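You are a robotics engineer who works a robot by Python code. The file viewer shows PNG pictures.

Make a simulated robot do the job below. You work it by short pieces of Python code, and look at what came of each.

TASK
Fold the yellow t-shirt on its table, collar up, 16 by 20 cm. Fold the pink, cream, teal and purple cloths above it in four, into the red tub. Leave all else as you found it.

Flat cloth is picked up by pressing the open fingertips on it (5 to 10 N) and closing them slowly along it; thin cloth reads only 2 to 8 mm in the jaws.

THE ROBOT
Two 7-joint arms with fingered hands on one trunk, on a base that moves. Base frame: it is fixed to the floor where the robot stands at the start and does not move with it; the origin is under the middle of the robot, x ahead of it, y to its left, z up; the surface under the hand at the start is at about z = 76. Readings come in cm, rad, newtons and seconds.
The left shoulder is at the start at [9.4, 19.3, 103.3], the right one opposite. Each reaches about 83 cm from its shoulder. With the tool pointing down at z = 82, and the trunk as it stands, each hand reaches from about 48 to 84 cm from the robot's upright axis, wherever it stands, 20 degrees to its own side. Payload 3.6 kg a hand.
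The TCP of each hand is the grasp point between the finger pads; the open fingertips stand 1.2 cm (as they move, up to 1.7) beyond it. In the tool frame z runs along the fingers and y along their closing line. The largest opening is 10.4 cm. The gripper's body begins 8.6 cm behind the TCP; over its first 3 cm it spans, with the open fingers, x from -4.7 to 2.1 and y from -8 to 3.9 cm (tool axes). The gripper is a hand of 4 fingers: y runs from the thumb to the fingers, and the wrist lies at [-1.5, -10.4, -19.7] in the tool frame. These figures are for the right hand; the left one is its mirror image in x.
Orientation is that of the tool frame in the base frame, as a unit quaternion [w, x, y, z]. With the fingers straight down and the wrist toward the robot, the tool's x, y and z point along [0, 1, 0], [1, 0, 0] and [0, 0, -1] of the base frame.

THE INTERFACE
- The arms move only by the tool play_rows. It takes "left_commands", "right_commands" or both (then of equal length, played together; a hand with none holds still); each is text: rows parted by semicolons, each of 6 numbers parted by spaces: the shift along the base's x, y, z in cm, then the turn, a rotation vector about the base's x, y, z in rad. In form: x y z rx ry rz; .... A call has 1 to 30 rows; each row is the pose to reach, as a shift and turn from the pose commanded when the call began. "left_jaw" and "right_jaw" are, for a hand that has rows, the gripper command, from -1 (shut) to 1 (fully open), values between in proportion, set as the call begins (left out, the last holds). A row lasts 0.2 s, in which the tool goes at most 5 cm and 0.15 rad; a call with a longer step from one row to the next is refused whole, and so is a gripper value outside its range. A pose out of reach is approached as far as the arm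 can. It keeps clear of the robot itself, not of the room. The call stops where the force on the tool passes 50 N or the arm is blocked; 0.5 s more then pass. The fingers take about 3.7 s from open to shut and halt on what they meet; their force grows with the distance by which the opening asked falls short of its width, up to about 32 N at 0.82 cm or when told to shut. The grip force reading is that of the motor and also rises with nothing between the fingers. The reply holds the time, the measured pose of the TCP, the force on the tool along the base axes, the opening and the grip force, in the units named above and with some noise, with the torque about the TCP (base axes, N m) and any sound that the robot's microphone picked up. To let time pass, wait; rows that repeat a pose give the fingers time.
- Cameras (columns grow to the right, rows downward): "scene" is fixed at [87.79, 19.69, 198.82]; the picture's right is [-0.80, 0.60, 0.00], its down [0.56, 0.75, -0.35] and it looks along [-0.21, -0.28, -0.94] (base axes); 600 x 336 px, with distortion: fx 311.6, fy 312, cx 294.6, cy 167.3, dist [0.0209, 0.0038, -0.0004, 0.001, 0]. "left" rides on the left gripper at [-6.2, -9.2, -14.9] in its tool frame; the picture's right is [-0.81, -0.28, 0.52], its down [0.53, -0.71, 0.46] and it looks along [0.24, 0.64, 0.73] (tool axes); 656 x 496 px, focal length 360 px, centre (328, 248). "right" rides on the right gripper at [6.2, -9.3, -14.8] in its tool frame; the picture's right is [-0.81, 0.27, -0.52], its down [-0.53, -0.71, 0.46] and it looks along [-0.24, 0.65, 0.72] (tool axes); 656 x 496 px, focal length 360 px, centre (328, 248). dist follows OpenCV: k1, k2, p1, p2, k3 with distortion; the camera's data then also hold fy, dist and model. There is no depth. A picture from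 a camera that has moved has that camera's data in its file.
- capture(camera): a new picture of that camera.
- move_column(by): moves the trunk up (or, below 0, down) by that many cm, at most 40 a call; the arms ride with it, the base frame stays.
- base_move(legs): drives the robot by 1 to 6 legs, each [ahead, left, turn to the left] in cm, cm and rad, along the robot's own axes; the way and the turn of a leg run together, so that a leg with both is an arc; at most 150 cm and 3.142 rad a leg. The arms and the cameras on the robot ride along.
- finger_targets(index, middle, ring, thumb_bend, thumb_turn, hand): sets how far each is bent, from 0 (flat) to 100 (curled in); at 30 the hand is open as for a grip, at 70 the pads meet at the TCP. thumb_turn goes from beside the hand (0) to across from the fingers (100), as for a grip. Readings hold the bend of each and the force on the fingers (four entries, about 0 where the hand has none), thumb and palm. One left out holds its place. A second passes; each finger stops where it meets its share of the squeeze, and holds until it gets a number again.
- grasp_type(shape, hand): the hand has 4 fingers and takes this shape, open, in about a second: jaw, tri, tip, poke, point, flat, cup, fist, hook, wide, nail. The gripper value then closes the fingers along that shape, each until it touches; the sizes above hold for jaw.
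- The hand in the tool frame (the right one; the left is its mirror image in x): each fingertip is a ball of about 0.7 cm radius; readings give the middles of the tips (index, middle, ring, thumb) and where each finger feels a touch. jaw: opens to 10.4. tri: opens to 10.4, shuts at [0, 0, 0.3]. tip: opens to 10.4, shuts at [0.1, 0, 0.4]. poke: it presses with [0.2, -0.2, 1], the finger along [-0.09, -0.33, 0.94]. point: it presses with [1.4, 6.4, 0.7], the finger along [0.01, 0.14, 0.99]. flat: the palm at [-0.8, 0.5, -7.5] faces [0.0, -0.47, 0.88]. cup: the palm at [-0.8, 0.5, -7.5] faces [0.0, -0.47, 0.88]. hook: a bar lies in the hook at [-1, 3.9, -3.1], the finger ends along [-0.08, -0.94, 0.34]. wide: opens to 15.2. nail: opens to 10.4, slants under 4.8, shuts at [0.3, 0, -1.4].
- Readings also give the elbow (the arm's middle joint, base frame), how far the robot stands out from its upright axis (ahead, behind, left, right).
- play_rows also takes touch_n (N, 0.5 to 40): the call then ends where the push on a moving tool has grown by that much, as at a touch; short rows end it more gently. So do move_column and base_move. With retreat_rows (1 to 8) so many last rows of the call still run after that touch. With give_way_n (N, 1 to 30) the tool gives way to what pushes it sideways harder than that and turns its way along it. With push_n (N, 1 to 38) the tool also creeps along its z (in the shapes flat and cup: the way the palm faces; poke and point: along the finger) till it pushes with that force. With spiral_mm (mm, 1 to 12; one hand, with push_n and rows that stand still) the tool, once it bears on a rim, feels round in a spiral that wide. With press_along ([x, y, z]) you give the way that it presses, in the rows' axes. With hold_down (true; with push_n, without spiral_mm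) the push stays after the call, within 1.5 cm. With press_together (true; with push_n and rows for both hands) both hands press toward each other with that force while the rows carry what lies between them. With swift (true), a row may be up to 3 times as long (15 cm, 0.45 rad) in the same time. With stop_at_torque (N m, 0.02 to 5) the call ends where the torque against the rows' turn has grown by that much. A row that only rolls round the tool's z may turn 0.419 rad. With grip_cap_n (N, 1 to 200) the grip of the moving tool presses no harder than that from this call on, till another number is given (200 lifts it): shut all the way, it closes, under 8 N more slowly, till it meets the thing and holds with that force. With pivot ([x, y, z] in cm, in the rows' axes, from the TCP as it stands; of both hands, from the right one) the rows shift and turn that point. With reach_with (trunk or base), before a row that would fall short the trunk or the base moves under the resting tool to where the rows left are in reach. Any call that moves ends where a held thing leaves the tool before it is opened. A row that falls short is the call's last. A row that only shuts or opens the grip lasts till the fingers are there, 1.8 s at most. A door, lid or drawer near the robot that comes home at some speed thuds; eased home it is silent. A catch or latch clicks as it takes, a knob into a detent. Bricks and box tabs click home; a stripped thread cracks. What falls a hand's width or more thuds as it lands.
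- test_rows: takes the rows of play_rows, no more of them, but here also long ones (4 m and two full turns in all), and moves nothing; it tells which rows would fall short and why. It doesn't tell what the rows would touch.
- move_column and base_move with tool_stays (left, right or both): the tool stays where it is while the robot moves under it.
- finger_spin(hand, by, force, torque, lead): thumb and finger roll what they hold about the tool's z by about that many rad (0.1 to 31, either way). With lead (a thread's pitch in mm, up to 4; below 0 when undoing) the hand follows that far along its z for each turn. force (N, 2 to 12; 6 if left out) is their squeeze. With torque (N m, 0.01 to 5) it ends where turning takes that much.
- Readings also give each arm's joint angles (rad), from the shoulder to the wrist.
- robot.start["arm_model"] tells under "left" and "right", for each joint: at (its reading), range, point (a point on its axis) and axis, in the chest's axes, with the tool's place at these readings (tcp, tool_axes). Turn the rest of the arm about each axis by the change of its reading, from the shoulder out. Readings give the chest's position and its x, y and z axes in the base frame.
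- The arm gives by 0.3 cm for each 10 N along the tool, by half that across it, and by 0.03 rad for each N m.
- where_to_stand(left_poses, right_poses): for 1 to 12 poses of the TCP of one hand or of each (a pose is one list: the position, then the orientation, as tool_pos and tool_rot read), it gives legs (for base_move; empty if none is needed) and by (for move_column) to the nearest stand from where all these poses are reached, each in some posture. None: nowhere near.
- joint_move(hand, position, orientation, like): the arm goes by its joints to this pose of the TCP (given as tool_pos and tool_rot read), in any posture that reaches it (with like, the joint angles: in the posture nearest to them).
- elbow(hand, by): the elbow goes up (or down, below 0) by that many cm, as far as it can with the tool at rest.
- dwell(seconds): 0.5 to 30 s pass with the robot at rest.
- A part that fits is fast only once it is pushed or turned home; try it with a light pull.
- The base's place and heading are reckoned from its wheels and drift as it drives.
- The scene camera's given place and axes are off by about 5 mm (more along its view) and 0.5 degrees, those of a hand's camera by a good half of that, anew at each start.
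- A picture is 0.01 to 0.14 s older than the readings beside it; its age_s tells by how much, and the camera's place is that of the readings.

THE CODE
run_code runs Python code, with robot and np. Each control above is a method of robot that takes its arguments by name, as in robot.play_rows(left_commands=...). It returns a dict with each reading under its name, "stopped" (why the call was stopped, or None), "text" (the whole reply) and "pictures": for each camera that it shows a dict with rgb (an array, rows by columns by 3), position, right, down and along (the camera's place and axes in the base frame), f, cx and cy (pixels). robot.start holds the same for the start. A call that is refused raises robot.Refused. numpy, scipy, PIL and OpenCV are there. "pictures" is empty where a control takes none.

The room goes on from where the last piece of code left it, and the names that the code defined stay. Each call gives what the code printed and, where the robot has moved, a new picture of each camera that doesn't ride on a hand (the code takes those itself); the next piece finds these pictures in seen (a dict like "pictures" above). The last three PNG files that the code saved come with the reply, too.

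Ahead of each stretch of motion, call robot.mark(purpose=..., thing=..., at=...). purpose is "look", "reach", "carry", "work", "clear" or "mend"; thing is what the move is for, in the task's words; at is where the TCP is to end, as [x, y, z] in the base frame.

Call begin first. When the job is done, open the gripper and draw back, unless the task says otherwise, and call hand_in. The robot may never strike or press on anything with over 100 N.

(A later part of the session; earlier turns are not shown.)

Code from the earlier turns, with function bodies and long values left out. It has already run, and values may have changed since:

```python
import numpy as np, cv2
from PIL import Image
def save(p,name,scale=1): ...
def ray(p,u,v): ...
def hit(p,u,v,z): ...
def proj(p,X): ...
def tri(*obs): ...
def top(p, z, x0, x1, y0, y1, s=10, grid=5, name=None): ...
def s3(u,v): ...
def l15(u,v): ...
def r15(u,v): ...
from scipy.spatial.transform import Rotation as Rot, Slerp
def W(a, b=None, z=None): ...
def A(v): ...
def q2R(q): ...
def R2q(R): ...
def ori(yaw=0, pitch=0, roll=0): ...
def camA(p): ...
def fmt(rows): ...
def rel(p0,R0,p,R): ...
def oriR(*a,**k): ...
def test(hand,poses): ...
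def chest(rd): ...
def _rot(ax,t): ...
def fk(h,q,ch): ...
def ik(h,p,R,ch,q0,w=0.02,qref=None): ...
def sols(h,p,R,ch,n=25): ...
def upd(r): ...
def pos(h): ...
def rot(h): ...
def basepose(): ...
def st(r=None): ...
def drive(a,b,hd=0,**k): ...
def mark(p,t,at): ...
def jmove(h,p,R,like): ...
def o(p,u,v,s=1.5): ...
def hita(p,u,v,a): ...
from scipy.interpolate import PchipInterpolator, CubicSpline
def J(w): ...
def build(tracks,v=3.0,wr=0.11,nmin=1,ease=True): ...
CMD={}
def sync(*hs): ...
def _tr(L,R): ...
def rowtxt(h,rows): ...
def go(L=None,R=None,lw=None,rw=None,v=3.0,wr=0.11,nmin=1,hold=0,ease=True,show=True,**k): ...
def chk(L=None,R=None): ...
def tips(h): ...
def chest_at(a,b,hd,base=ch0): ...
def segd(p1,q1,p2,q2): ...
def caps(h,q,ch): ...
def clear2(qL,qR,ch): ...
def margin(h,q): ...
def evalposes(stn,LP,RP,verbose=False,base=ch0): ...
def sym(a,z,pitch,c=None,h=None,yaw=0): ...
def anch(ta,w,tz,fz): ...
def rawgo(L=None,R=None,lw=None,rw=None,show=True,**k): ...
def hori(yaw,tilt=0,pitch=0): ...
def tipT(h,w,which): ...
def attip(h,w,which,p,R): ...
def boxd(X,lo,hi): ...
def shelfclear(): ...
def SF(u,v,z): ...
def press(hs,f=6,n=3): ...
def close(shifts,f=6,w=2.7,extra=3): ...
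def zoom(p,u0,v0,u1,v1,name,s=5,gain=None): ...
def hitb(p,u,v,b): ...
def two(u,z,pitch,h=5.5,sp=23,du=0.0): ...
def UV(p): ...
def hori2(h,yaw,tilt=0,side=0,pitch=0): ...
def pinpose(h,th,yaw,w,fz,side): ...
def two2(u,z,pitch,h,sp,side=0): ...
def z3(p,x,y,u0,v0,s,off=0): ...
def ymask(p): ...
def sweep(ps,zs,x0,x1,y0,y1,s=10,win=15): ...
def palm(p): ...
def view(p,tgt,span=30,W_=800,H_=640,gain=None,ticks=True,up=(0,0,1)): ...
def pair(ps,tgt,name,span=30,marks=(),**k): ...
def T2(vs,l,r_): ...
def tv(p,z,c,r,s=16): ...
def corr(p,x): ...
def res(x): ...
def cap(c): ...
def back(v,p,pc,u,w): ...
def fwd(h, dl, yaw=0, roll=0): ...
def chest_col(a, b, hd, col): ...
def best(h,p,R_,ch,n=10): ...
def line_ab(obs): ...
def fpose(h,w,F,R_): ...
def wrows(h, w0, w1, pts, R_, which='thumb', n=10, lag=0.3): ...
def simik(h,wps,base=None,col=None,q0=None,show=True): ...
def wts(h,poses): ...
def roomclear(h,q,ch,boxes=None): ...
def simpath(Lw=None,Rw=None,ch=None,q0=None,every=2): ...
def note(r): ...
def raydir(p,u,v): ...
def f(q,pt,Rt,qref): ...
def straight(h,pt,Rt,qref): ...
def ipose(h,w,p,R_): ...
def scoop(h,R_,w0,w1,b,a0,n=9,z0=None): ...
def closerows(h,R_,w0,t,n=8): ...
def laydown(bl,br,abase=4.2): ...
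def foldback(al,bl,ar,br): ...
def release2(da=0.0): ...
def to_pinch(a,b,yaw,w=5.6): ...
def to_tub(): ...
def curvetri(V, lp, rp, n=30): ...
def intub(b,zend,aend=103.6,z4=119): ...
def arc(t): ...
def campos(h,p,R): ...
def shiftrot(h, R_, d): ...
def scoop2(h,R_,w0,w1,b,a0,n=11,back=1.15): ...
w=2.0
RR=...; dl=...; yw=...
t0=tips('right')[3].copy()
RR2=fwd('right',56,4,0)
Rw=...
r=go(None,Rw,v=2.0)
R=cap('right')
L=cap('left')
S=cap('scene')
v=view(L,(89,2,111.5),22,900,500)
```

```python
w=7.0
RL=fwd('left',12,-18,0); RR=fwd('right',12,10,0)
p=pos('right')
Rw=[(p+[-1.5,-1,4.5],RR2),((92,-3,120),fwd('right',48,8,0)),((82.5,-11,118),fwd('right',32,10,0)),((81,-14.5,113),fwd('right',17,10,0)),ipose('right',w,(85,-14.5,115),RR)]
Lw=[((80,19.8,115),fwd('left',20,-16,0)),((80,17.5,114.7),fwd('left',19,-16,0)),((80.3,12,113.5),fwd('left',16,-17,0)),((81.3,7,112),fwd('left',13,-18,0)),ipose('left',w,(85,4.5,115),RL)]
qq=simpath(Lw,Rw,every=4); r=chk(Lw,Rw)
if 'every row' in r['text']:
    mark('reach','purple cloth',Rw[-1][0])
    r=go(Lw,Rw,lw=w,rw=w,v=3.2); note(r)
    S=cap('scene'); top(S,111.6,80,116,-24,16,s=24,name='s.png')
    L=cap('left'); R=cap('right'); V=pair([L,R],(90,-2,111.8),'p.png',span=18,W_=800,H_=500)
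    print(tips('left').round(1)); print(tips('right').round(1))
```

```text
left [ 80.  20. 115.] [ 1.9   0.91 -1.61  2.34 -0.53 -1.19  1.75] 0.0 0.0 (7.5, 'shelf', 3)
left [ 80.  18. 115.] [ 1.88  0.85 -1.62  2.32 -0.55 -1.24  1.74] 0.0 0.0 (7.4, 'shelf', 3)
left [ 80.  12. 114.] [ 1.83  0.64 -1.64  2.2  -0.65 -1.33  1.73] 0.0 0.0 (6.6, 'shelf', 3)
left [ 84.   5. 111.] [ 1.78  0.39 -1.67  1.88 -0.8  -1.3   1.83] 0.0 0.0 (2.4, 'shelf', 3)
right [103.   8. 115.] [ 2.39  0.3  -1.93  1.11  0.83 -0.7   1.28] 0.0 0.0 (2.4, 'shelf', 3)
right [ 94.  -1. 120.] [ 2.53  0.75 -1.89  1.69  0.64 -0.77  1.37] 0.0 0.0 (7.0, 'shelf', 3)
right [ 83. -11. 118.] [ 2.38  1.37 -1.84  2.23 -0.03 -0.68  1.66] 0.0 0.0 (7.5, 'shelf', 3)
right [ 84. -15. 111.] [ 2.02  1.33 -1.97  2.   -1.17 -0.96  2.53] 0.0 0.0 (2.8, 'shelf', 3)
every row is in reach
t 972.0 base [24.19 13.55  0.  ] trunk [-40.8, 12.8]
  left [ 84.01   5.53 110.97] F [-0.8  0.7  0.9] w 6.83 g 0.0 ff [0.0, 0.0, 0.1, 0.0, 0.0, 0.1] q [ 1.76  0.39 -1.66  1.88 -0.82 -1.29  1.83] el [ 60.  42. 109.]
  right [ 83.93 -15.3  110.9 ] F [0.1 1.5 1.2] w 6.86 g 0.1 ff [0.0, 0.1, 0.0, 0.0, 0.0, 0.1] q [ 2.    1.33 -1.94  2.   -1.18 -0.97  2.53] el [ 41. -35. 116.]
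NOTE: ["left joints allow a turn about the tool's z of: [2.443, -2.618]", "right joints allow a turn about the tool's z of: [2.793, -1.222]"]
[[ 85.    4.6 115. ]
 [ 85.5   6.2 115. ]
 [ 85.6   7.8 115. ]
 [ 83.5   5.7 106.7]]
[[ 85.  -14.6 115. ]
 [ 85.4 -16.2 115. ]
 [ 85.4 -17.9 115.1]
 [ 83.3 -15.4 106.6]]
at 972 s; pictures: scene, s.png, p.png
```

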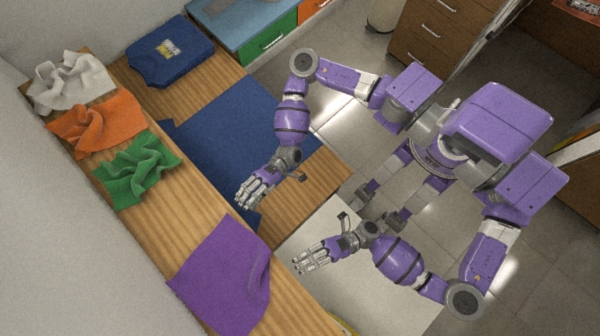

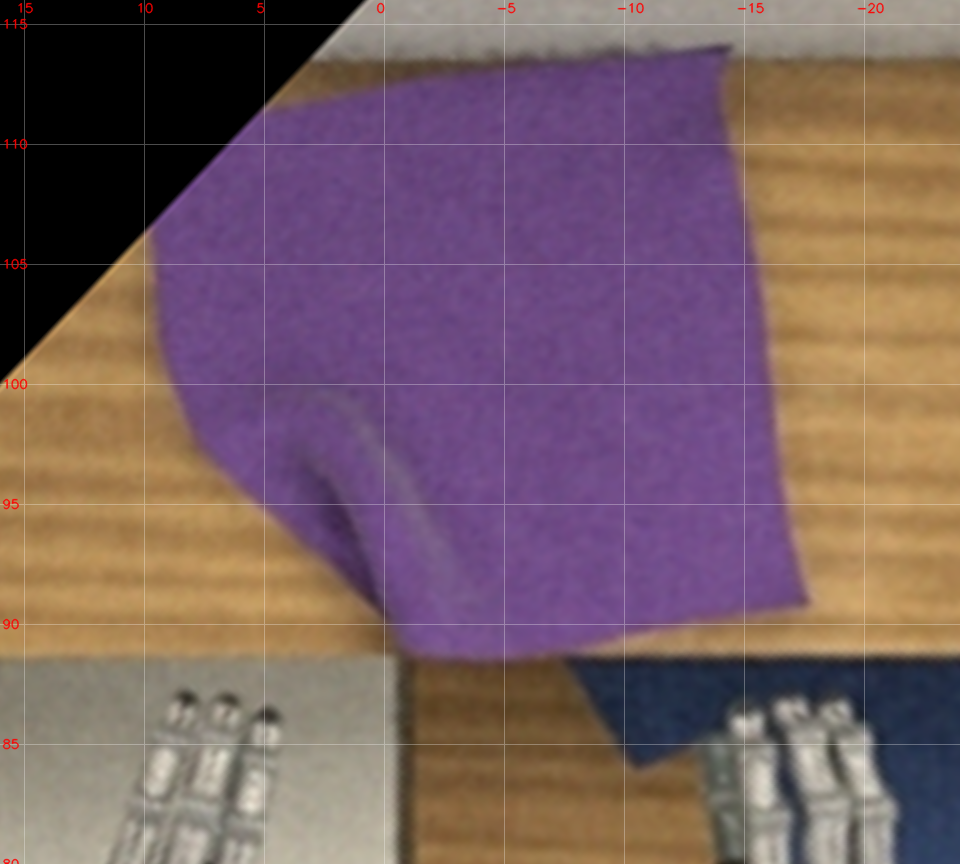

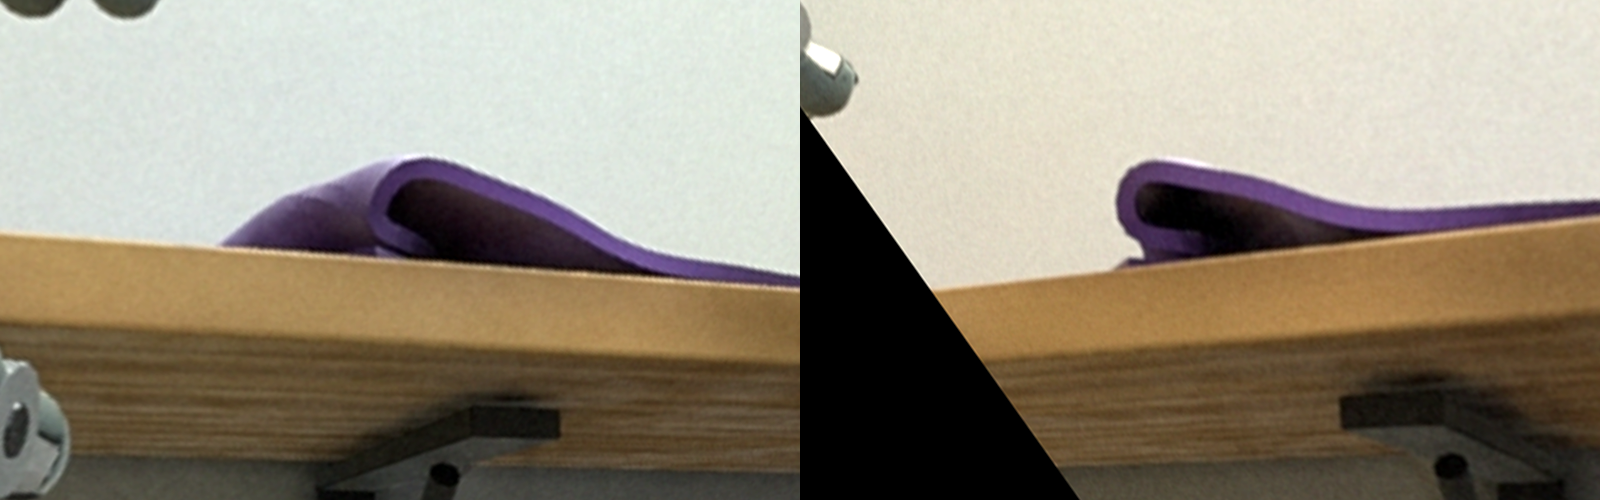

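```python
RL=fwd('left',12,-22,-2)
Lw=[ipose('left',w,p,R_) for p,R_ in [((90,3.6,114.5),fwd('left',12,-20,-1)),((92.3,2.2,113.2),RL),((92.5,1.3,112.55),RL)]]
Rw=[ipose('right',w,p,RR) for p in [(90,-14.8,114.5),(92.4,-15.0,113.4),(92.6,-15.0,112.55)]]
mark('reach','purple cloth',Lw[-1][0])
r=go(Lw,Rw,v=2.0,show=False); note(r)
r=go([ipose('left',w,(92.5,1.3,111.3),RL)],[ipose('right',w,(92.6,-15,111.3),RR)],v=0.2,touch_n=2.0,ease=False,show=False); st()
print(tips('left').round(2)); print(tips('right').round(2))
S=cap('scene'); top(S,111.6,80,116,-24,16,s=24,name='s.png')
L=cap('left'); R=cap('right'); V=pair([L,R],(90,-2,111.8),'p.png',span=18,W_=800,H_=500)
```

```text
NOTE: ["left joints allow a turn about the tool's z of: [2.269, -2.618]", "right joints allow a turn about the tool's z of: [3.84, -1.92]"]
t: 975.6
left_tool_pos: [90.64, 13.46, 107.9]
left_tool_rot: [0.495, 0.623, 0.463, 0.391]
left_wrist_force: [0.3, 0.3, 2.5]
left_torque: [0.05, 0.1, -0.09]
left_width: 6.88
left_grip_force: 0.0
left_shape: jaw
left_bend: [43.0, 43.0, 43.0, 45.0, 99.0]
left_finger forces: [0.1, 0.0, 0.1, 0.1, 0.1, 0.1]
left_fingertips: [[-0.64, 4.32, 0.45], [1.06, 4.23, 0.44], [2.64, 4.16, 0.0], [-0.01, -4.29, 0.33]]
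left_joint angles: [1.772, 0.26, -1.689, 1.457, -0.934, -1.049, 2.114]
left_elbow: [55.8, 44.8, 108.6]
right_tool_pos: [92.75, -4.8, 107.88]
right_tool_rot: [0.376, 0.464, 0.623, 0.506]
right_wrist
t 975.6 base [24.19 13.55  0.  ] trunk [-40.8, 12.8]
  left [ 91.6    2.51 107.9 ] F [0.3 0.3 2.5] w 6.88 g 0.0 ff [0.1, 0.0, 0.1, 0.1, 0.1, 0.1] q [ 1.77  0.26 -1.69  1.46 -0.93 -1.05  2.11] el [ 61.  38. 109.]
  right [ 91.51 -15.87 107.88] F [1.  1.  3.3] w 6.96 g 0.1 ff [0.1, 0.0, 0.0, 0.1, 0.0, 0.0] q [ 1.92  1.1  -1.9   1.64 -1.23 -0.96  2.7 ] el [ 47. -32. 114.]
[[ 92.54   1.31 112.02]
 [ 93.16   2.89 111.98]
 [ 93.34   4.52 112.05]
 [ 91.13   2.83 103.63]]
[[ 92.62 -15.08 112.02]
 [ 92.91 -16.79 112.06]
 [ 92.96 -18.51 112.04]
 [ 90.91 -15.99 103.57]]
at 976 s; pictures: scene, s.png, p.png
```

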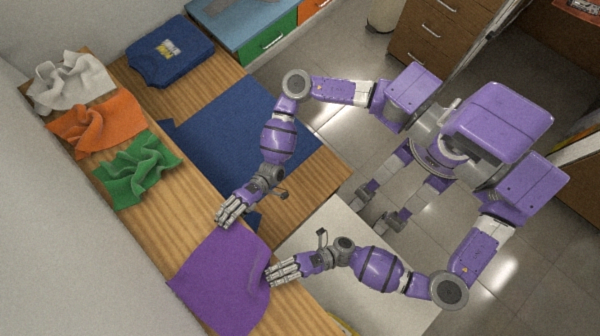

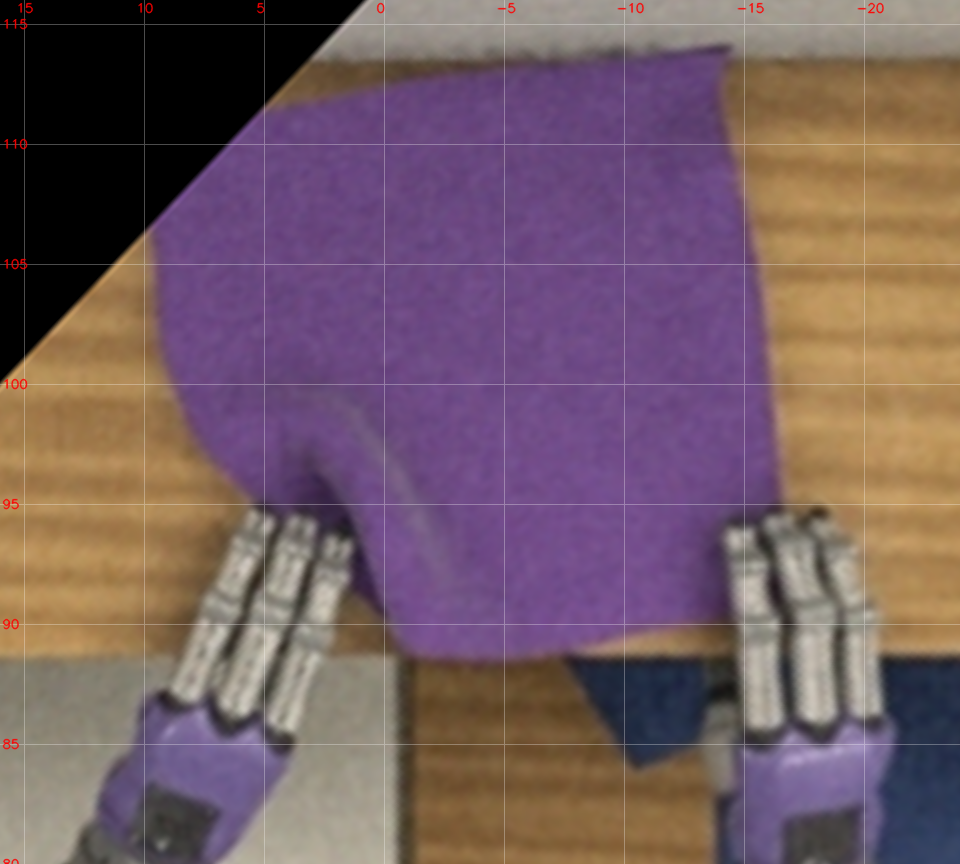

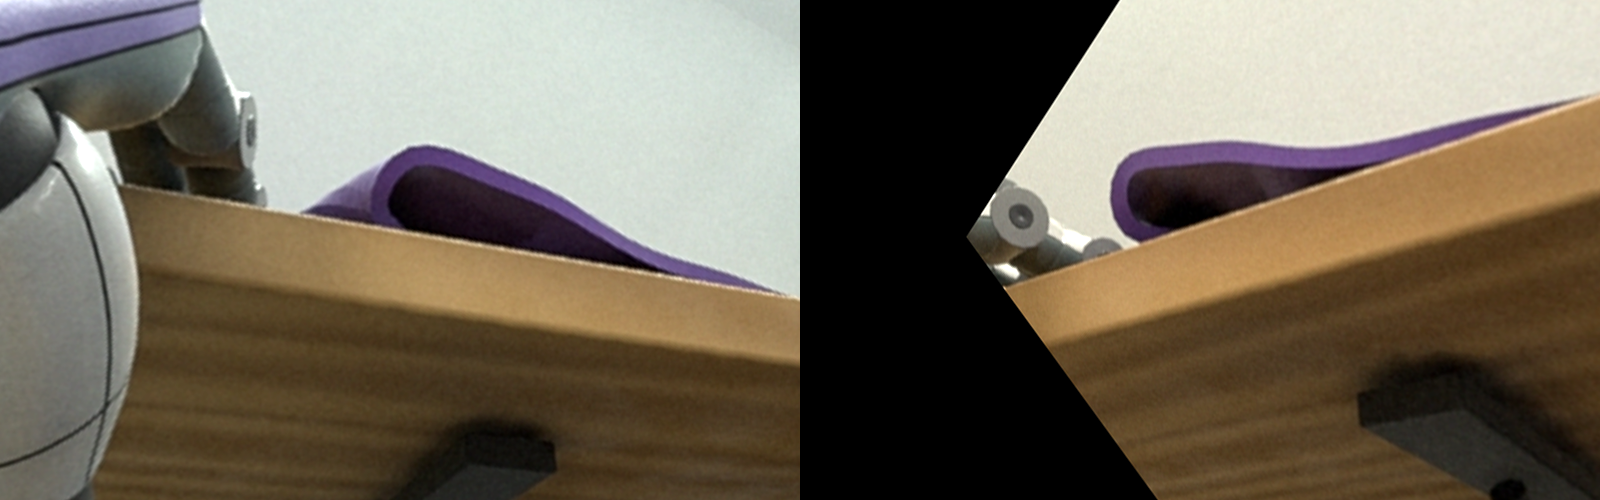

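```python
sync(); pr0=pos('right')+[0,0,-0.02]
Lw=[shiftrot('left',fwd('left',12,-23,-5),(-0.3,1.2,-0.06)),shiftrot('left',fwd('left',12,-24,-6),(-0.9,3.4,-0.07)),shiftrot('left',fwd('left',12,-24,-6),(-1.5,5.4,-0.07))]
mark('work','purple cloth',Lw[-1][0])
r=go(Lw,[(pr0,RR)]*3,v=1.0); note(r)
print(tips('left').round(2))
S=cap('scene'); top(S,111.6,80,116,-24,16,s=24,name='s.png')
L=cap('left'); R=cap('right'); V=pair([L,R],(88,3,111.5),'p.png',span=18,W_=800,H_=500)
```

```text
t 977.6 base [24.19 13.55  0.  ] trunk [-40.8, 12.8]
  left [ 90.26   8.27 107.95] F [-0.1 -0.6  3. ] w 6.82 g 0.0 ff [0.0, 0.0, 0.0, 0.0, 0.1, 0.1] q [ 1.81  0.47 -1.73  1.63 -1.01 -0.98  2.15] el [ 59.  44. 110.]
  right [ 91.5  -15.85 107.96] F [0.8 1.4 4.5] w 6.78 g 0.0 ff [0.0, 0.1, 0.0, 0.0, 0.1, 0.1] q [ 1.92  1.1  -1.9   1.64 -1.23 -0.96  2.7 ] el [ 47. -32. 114.]
NOTE: ["left joints allow a turn about the tool's z of: [2.269, -3.142]", "right joints allow a turn about the tool's z of: [3.84, -1.92]"]
[[ 90.94   6.88 111.92]
 [ 91.67   8.26 112.04]
 [ 91.99   9.91 112.26]
 [ 89.92   8.9  103.71]]
at 978 s; pictures: scene, s.png, p.png
```

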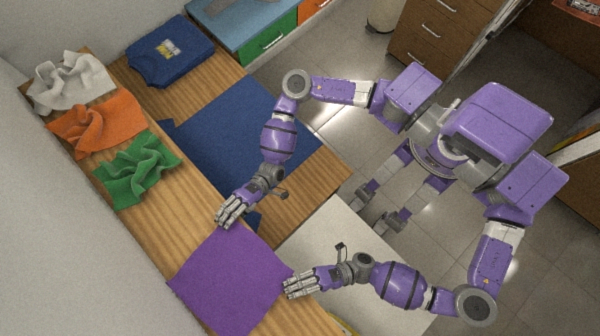

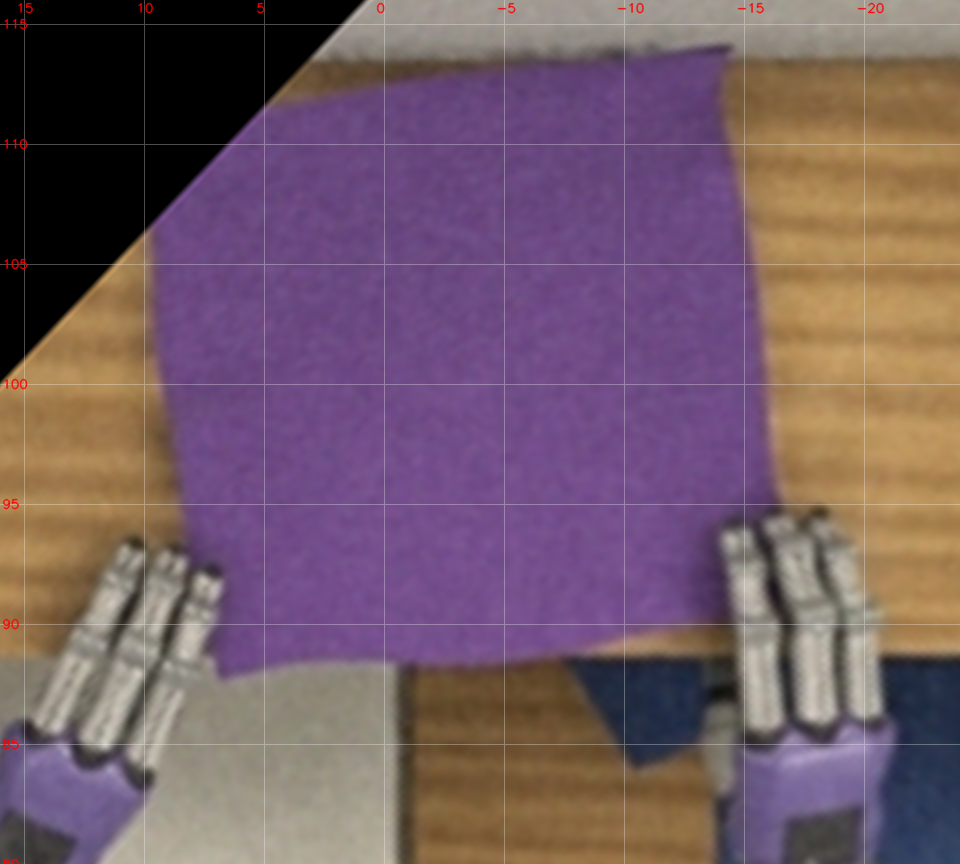

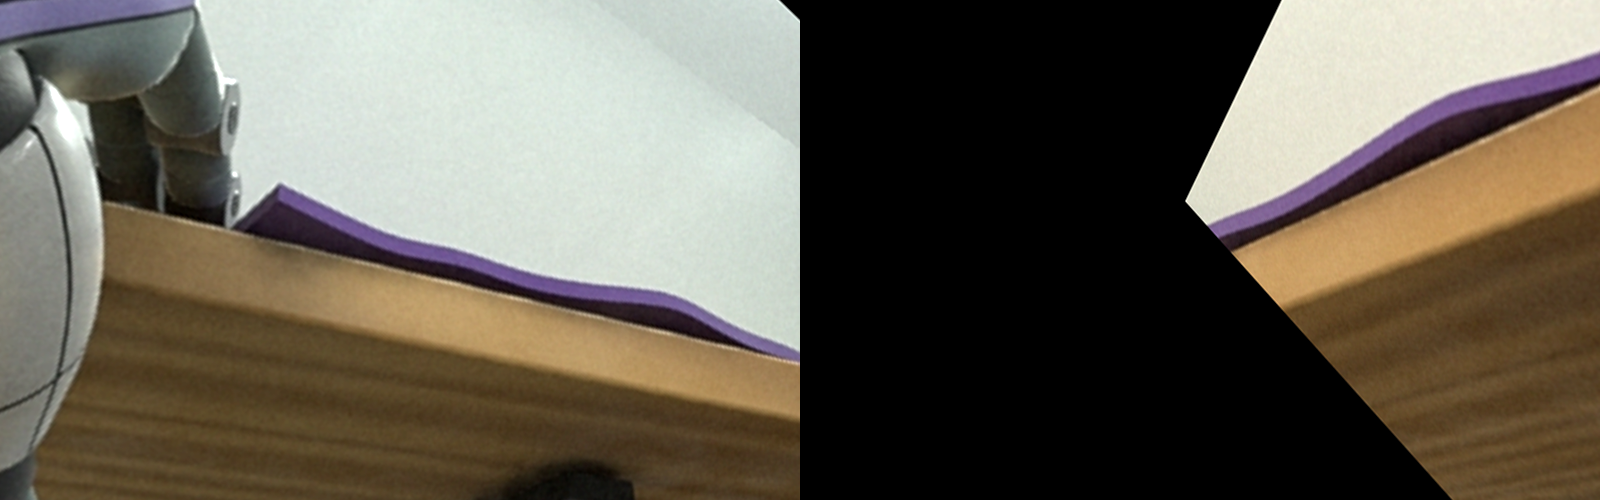

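```python
Lw=[shiftrot('left',fwd('left',12,-20,-4),(-2.4,0.9,-0.02))]
dr_=87.25-tips('right')[0][0]
Rw=[(CMD['right'][0]+[dr_,0.9,0.05],RR)]
mark('work','purple cloth',Rw[-1][0])
r=go(Lw,Rw,v=1.0); note(r)
S=cap('scene'); top(S,111.3,80,100,-22,14,s=30,name='s.png')
L=cap('left'); R=cap('right'); 
a=view(L,tips('left')[0]+[-1,-1,-1.5],span=14,W_=800,H_=560); b=view(R,tips('right')[0]+[0,0,-1.5],span=14,W_=800,H_=560); Image.fromarray(np.hstack([a['rgb'],b['rgb']])).save('p.png'); V=[a,b]
print(tips('left').round(2));print(tips('right').round(2))
```

```text
t 979.7 base [24.19 13.55  0.  ] trunk [-40.8, 12.8]
  left [ 87.75   8.99 107.91] F [ 0.1 -0.1  3.1] w 6.8 g 0.0 ff [0.1, 0.0, 0.1, 0.1, 0.0, 0.0] q [ 1.78  0.49 -1.73  1.76 -0.93 -1.12  2.02] el [ 59.  45. 109.]
  right [ 86.31 -14.92 107.94] F [0.4 1.3 4.4] w 7.0 g 0.0 ff [0.1, 0.0, 0.0, 0.0, 0.1, 0.0] q [ 1.88  1.23 -1.89  1.87 -1.22 -1.01  2.58] el [ 44. -34. 114.]
NOTE: ["left joints allow a turn about the tool's z of: [5.411, -2.967]", "right joints allow a turn about the tool's z of: [3.142, -1.745]"]
[[ 88.58   7.76 111.9 ]
 [ 89.21   9.2  111.98]
 [ 89.41  10.87 112.15]
 [ 87.31   9.47 103.66]]
[[ 87.48 -14.16 111.93]
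 [ 87.78 -15.7  111.92]
 [ 87.76 -17.57 112.1 ]
 [ 85.72 -15.03 103.63]]
at 980 s; pictures: scene, s.png, p.png
```

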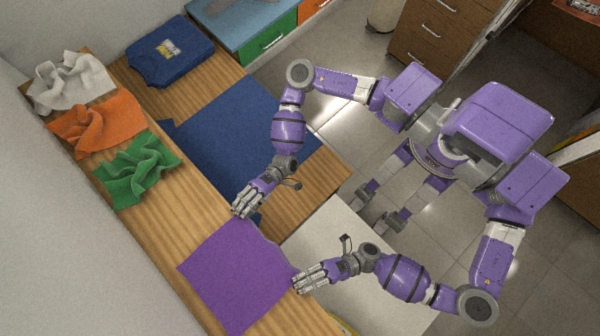

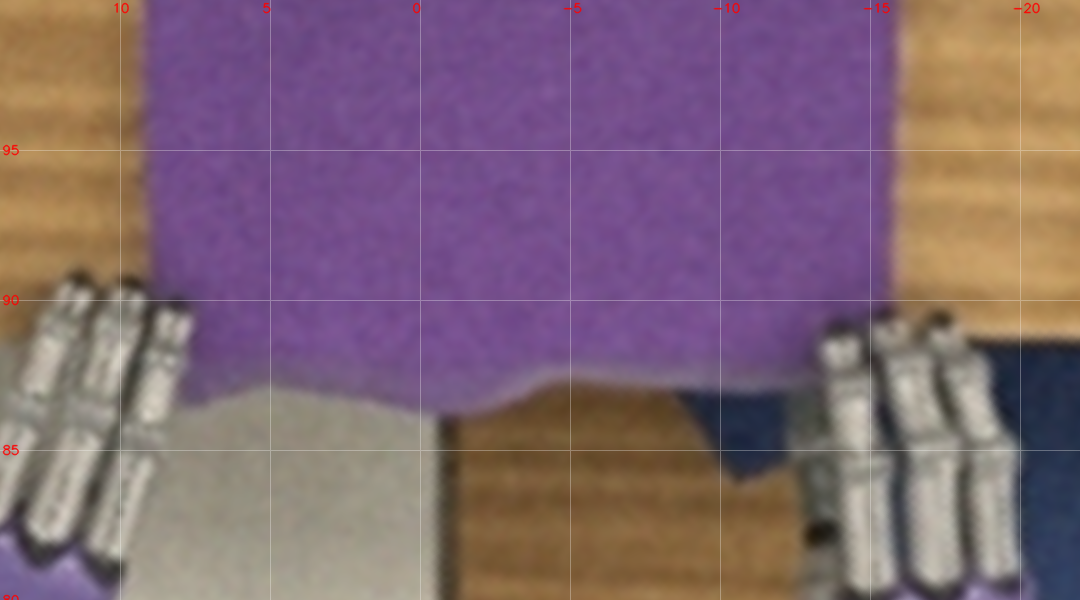

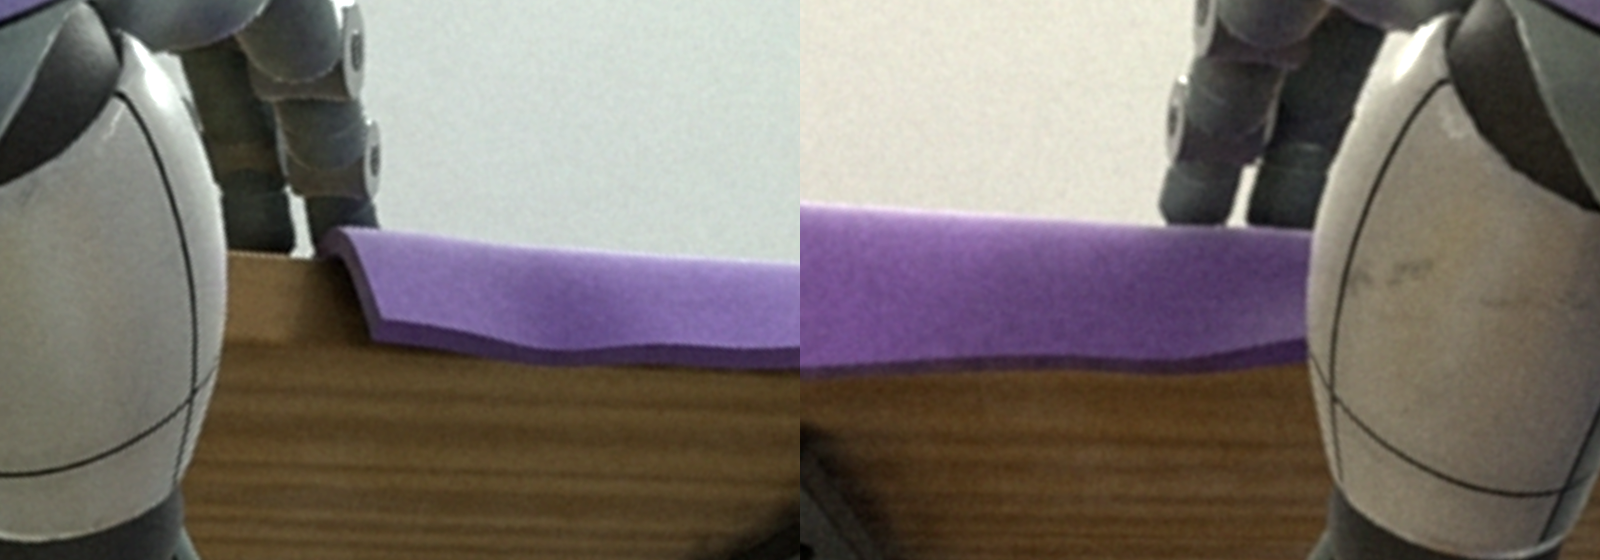

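```python
for a_ in (85.6,86.2): print('L corner',hita(V[0],378,322,a_).round(2),hita(V[0],520,348,a_).round(2),'side',hita(V[0],335,230,87.6).round(2),'R edge',hita(V[1],1300-800,342,a_).round(2),hita(V[1],1170-800,360,a_).round(2))
RL=fwd('left',12,-12,0); RR=fwd('right',12,10,0)
def scoop3(h,R_,w0,w1,b,a0,n=12):
    t=tips(h)[3]; R0=CMD[h][1]; rv=(R_*R0.inv()).as_rotvec()
    pts=[t,(a0-0.3,b,106.8),(a0-0.25,b,107.7),(a0-0.9,b,108.6),(a0-1.6,b,109.5),(a0-1.75,b,110.2)]
    P=PchipInterpolator([0,0.33,0.47,0.64,0.83,1],np.array(pts,float)); out=[]
    for i in range(n):
        wi=max(w1,w0-0.56*max(0,i+0.7)); out.append(attip(h,wi,'thumb',P((i+1)/n),Rot.from_rotvec(rv*min(1,(i+1)/4))*R0))
    return out
Lr=scoop3('left',RL,7,2.8,5.9,87.9); Rr=scoop3('right',RR,7,2.8,-14.1,87.9)
for h,rows in (('left',Lr),('right',Rr)):
    print([np.round(p+A(R_.apply(tipT(h,max(2.8,7-0.56*(i+0.7)),'idx'))),1).tolist() for i,(p,R_) in enumerate(rows)])
r=chk(Lr,Rr)
if 'every row' in r['text']:
    mark('reach','purple cloth',Lr[-1][0])
    r=rawgo(Lr,Rr,lw=2.8,rw=2.8); note(r)
    S=cap('scene'); top(S,111.3,80,100,-22,14,s=28,name='s.png')
    L=cap('left'); R=cap('right')
    a=view(L,tips('left')[3],span=11,W_=800,H_=560); b=view(R,tips('right')[3],span=11,W_=800,H_=560); Image.fromarray(np.hstack([a['rgb'],b['rgb']])).save('p.png'); V=[a,b]
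    print(tips('left').round(2));print(tips('right').round(2))
```

```text
L corner [ 85.6    7.43 108.68] [ 85.6    5.22 108.4 ] side [ 87.6    7.92 111.31] R edge [ 85.6  -15.49 108.63] [ 85.6  -13.46 108.24]
L corner [ 86.2    7.34 108.95] [ 86.2    5.05 108.66] side [ 87.6    7.92 111.31] R edge [ 86.2  -15.62 108.86] [ 86.2  -13.52 108.46]
[[88.7, 6.5, 112.4], [88.8, 5.6, 112.7], [88.8, 5.1, 112.9], [88.8, 5.0, 113.1], [88.8, 5.0, 113.1], [88.6, 5.1, 113.0], [88.2, 5.1, 112.9], [87.7, 5.1, 112.9], [87.3, 5.1, 113.3], [87.1, 5.1, 113.7], [87.0, 5.1, 114.0], [87.0, 5.1, 114.4]]
[[88.1, -13.8, 112.5], [88.5, -13.5, 112.7], [88.8, -13.3, 113.0], [88.9, -13.3, 113.1], [88.8, -13.3, 113.1], [88.7, -13.3, 113.0], [88.2, -13.3, 112.9], [87.7, -13.3, 112.9], [87.4, -13.3, 113.3], [87.1, -13.3, 113.7], [87.0, -13.3, 114.0], [87.0, -13.3, 114.4]]
every row is in reach
t 983.2 base [24.19 13.55  0.  ] trunk [-40.8, 12.8]
  left [ 86.34   5.85 112.39] F [0.1 0.1 0.5] w 2.84 g 0.2 ff [0.0, 0.0, 0.0, 0.0, 0.1, 0.1] q [ 1.78  0.34 -1.62  1.8  -0.75 -1.33  1.76] el [ 60.  40. 109.]
  right [ 86.37 -14.06 112.45] F [0.3 0.9 1.5] w 2.98 g 0.0 ff [0.0, 0.0, 0.0, 0.0, 0.0, 0.0] q [ 1.98  1.26 -1.86  1.95 -1.11 -0.92  2.49] el [ 43. -35. 116.]
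NOTE: ["left joints allow a turn about the tool's z of: [2.269, -2.443]", "right joints allow a turn about the tool's z of: [2.967, -1.571]"]
[[ 87.01   5.06 114.35]
 [ 87.46   6.64 114.41]
 [ 87.48   8.41 114.61]
 [ 86.17   5.83 110.22]]
[[ 87.18 -13.33 114.5 ]
 [ 87.38 -14.99 114.46]
 [ 87.28 -16.8  114.55]
 [ 86.23 -14.05 110.25]]
at 983 s; pictures: scene, s.png, p.png
```

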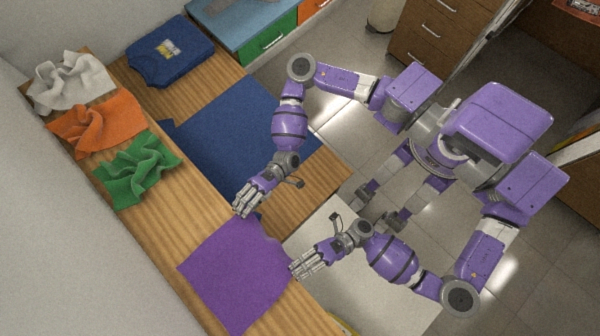

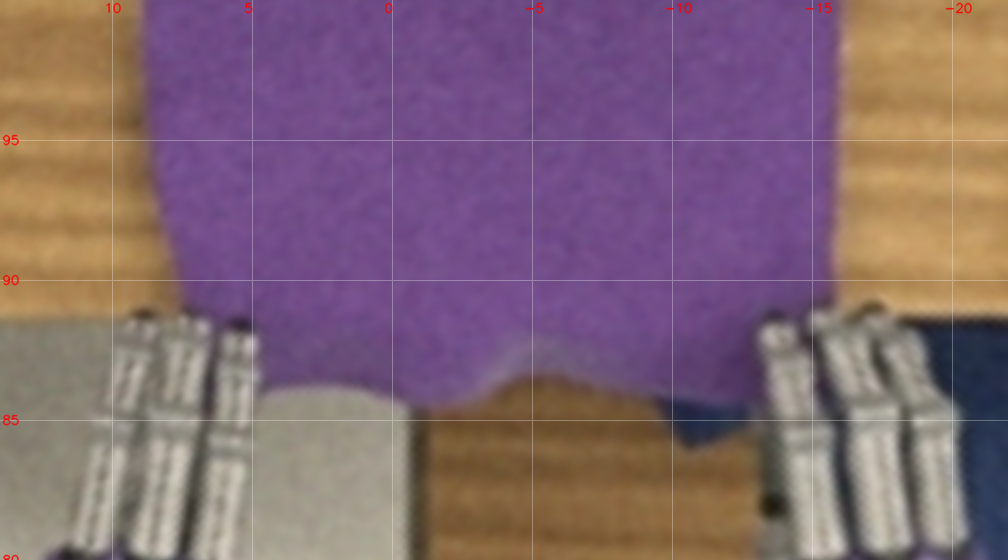

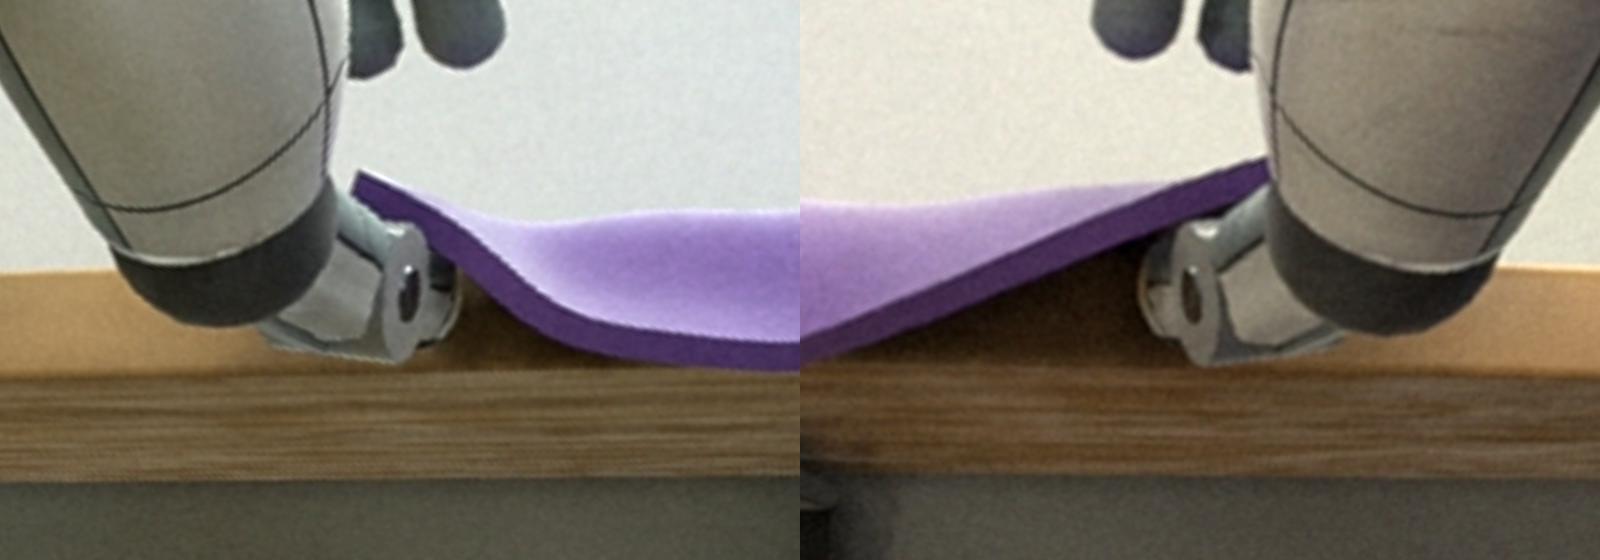

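```python
print(hita(V[0],358,175,84.8).round(2))
p=CMD['left'][0]
r=go([(p+[0.15,-0.6,-0.3],RL),(p+[0.3,-1.1,-0.1],RL)],None,v=0.6,ease=False,show=False)
L=cap('left'); a2=view(L,tips('left')[3],span=11,W_=800,H_=560); Image.fromarray(np.hstack([a['rgb'],a2['rgb']])).save('p.png')
print(tips('left').round(2))
```

```text
[ 84.8    6.19 111.33]
[[ 87.29   3.94 114.21]
 [ 87.74   5.52 114.27]
 [ 87.75   7.28 114.47]
 [ 86.45   4.71 110.08]]
at 984 s; pictures: scene, p.png
```

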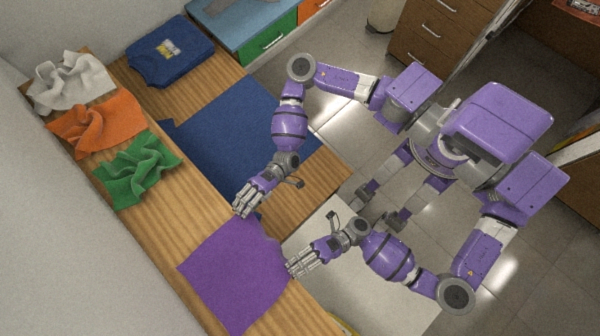

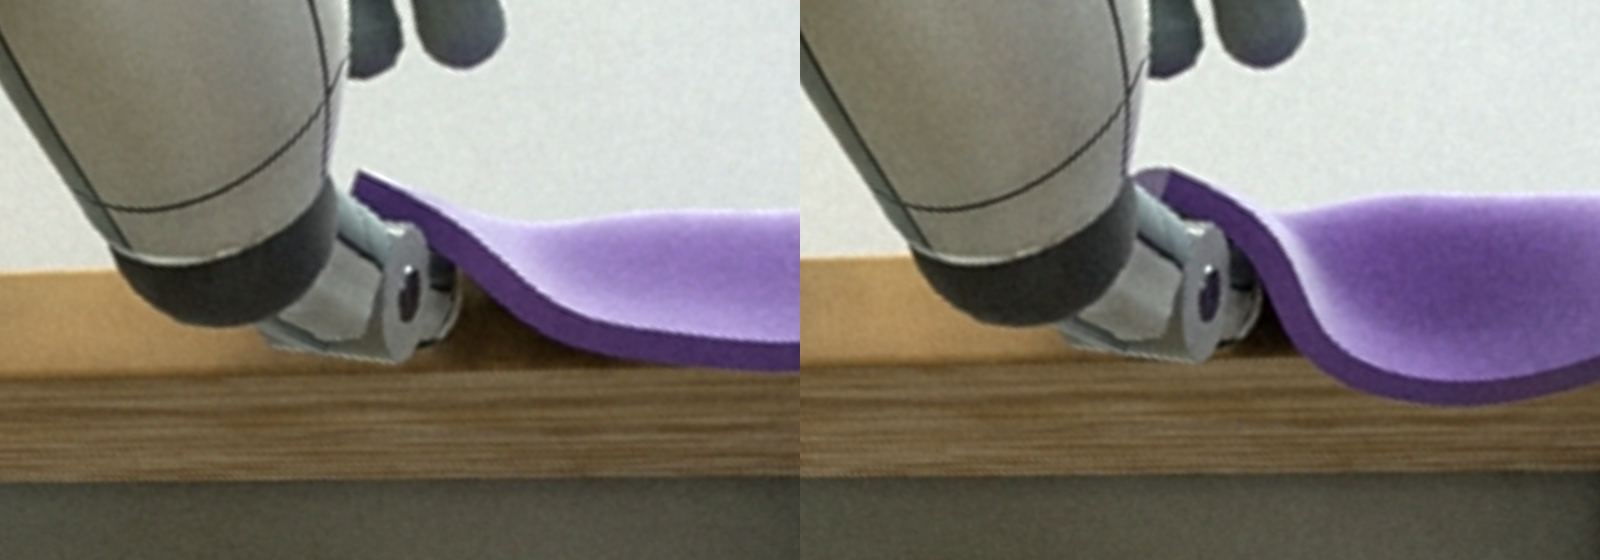

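```python
p=CMD['left'][0]
r=go([(p+[0,1.0,0.1],RL),(p+[-0.05,1.9,0.15],RL)],None,v=0.7,ease=False,show=False)
L=cap('left'); a2=view(L,tips('left')[3],span=11,W_=800,H_=560); Image.fromarray(np.hstack([a['rgb'],a2['rgb']])).save('p.png')
print(tips('left').round(2))
```

```text
[[ 87.24   5.9  114.37]
 [ 87.69   7.48 114.43]
 [ 87.71   9.24 114.63]
 [ 86.4    6.67 110.24]]
at 985 s; pictures: scene, p.png
```

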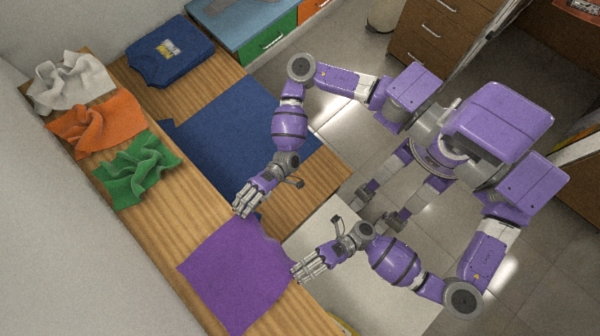

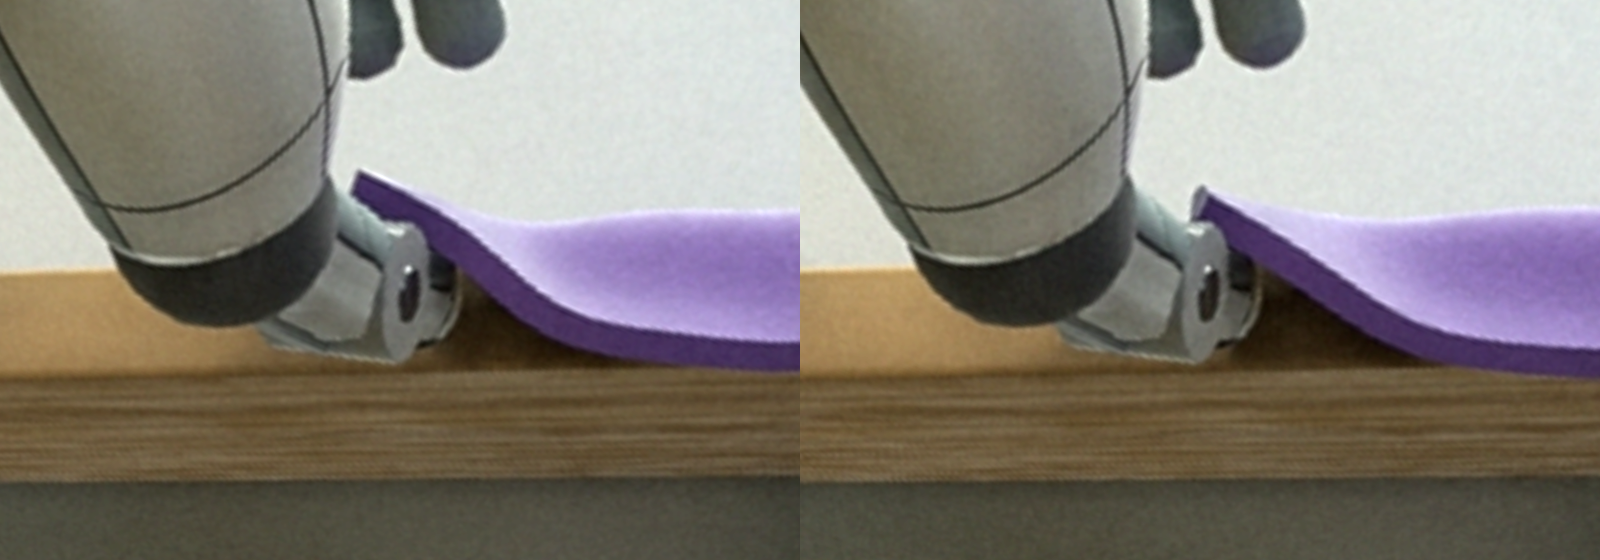

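```python
mark('mend','purple cloth',(87,5,112.4))
t=tips('left')[3]
Lr=wrows('left',2.8,5.2,[t,(86.9,6.9,108.9),(87.5,6.7,107.3),(87.6,5.9,106.8),(87.6,5.0,106.8)],RL,n=7,lag=1.0)
print([np.round(p+A(R_.apply(tipT('left',min(5.2,2.8+0.56*i),'idx'))),1).tolist() for i,(p,R_) in enumerate(Lr)])
r=rawgo(Lr,None,lw=5.2,show=False); st(r)
L=cap('left'); R=cap('right'); S=cap('scene'); top(S,110.5,80,100,-22,14,s=28,name='s.png')
a2=view(L,(86.5,6,109.5),span=11,W_=800,H_=560); Image.fromarray(a2['rgb']).save('p.png'); print(tips('left').round(2))
```

```text
[[87.5, 6.0, 113.7], [87.8, 6.1, 113.6], [88.2, 6.0, 113.5], [88.6, 5.9, 113.3], [88.8, 5.6, 113.4], [88.9, 4.8, 113.3], [88.9, 4.1, 113.3]]
t 987.1 base [24.19 13.55  0.  ] trunk [-40.8, 12.8]
  left [ 88.05   4.92 110.18] F [-0.5  0.3  0.6] w 5.12 g 0.0 ff [0.0, 0.1, 0.0, 0.0, 0.0, 0.0] q [ 1.76  0.29 -1.64  1.69 -0.79 -1.3   1.83] el [ 61.  39. 108.]
  right [ 86.39 -14.05 112.42] F [0.3 1.1 1.5] w 2.98 g 0.0 ff [0.0, 0.0, 0.0, 0.0, 0.0, 0.1] q [ 1.98  1.26 -1.86  1.95 -1.1  -0.92  2.49] el [ 43. -35. 116.]
[[ 89.     4.09 113.36]
 [ 89.4    5.77 113.32]
 [ 89.37   7.43 113.52]
 [ 87.64   4.95 106.85]]
at 987 s; pictures: scene, s.png, p.png
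```

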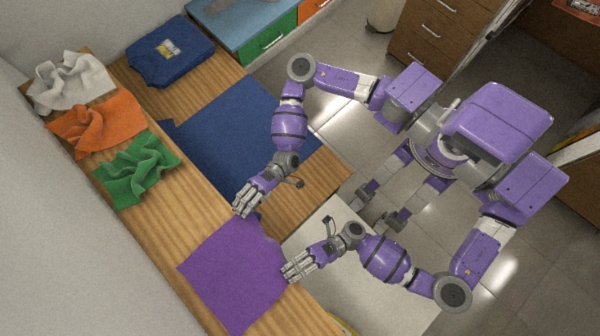

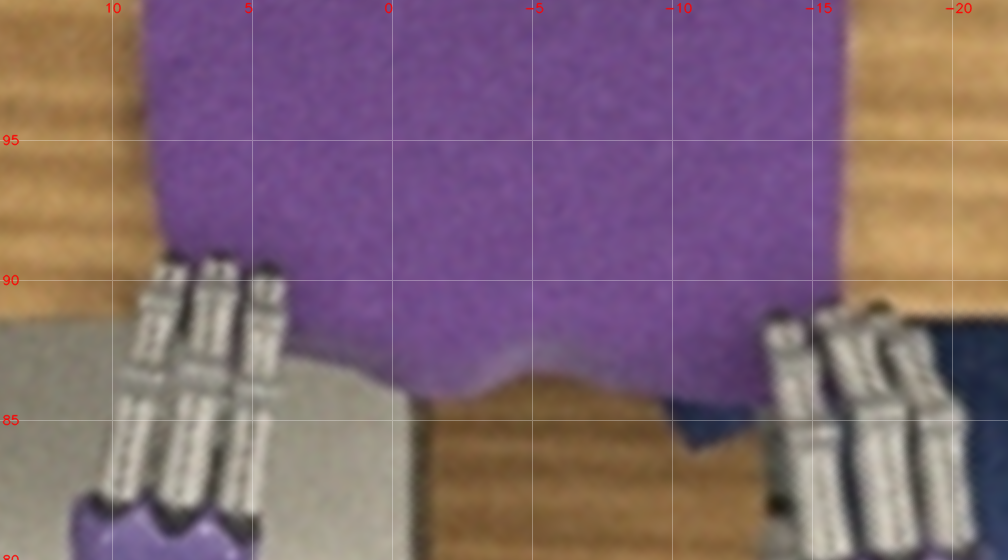

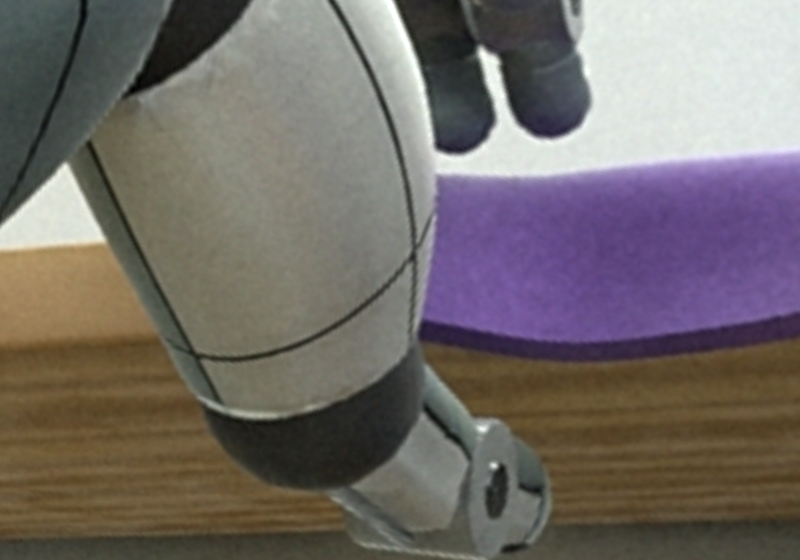

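```python
t=tips('left')[3]; bb=4.75
P=PchipInterpolator([0,0.25,0.5,0.76,1],np.array([t,(87.7,bb,107.7),(87.1,bb,108.6),(86.35,bb,109.5),(86.1,bb,110.2)]))
n=8; Lr=[attip('left',max(2.8,5.15-0.56*(i+0.3)),'thumb',P((i+1)/n),RL) for i in range(n)]
print([np.round(p+A(R_.apply(tipT('left',max(2.8,5.15-0.56*(i+0.3)),'idx'))),1).tolist() for i,(p,R_) in enumerate(Lr)])
r=rawgo(Lr,None,lw=2.8,show=False); st(r)
S=cap('scene'); top(S,111.3,80,100,-22,14,s=28,name='s.png')
L=cap('left'); R=cap('right')
a=view(L,tips('left')[3],span=11,W_=800,H_=560); b=view(R,tips('right')[3],span=11,W_=800,H_=560); Image.fromarray(np.hstack([a['rgb'],b['rgb']])).save('p.png'); V=[a,b]
print(tips('left').round(2));print(tips('right').round(2))
```

```text
[[88.9, 3.9, 113.6], [88.8, 3.9, 113.4], [88.5, 3.9, 113.3], [88.0, 3.9, 113.3], [87.5, 4.0, 113.2], [87.2, 4.0, 113.6], [87.0, 4.0, 114.0], [86.9, 4.0, 114.4]]
t 989.0 base [24.19 13.55  0.  ] trunk [-40.8, 12.8]
  left [ 86.34   4.72 112.4 ] F [-0.3  0.7  0.9] w 2.73 g 0.0 ff [0.0, 0.1, 0.0, 0.1, 0.1, 0.0] q [ 1.77  0.3  -1.61  1.78 -0.75 -1.33  1.75] el [ 61.  39. 109.]
  right [ 86.39 -14.05 112.4 ] F [0.  1.1 1.5] w 2.98 g 0.1 ff [0.0, 0.1, 0.0, 0.1, 0.0, 0.0] q [ 1.98  1.26 -1.86  1.95 -1.11 -0.92  2.49] el [ 43. -35. 116.]
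[[ 86.98   3.98 114.34]
 [ 87.31   5.62 114.34]
 [ 87.47   7.2  114.55]
 [ 86.18   4.75 110.17]]
[[ 87.2  -13.32 114.45]
 [ 87.4  -14.99 114.41]
 [ 87.3  -16.79 114.5 ]
 [ 86.25 -14.04 110.2 ]]
at 989 s; pictures: scene, s.png, p.png
```

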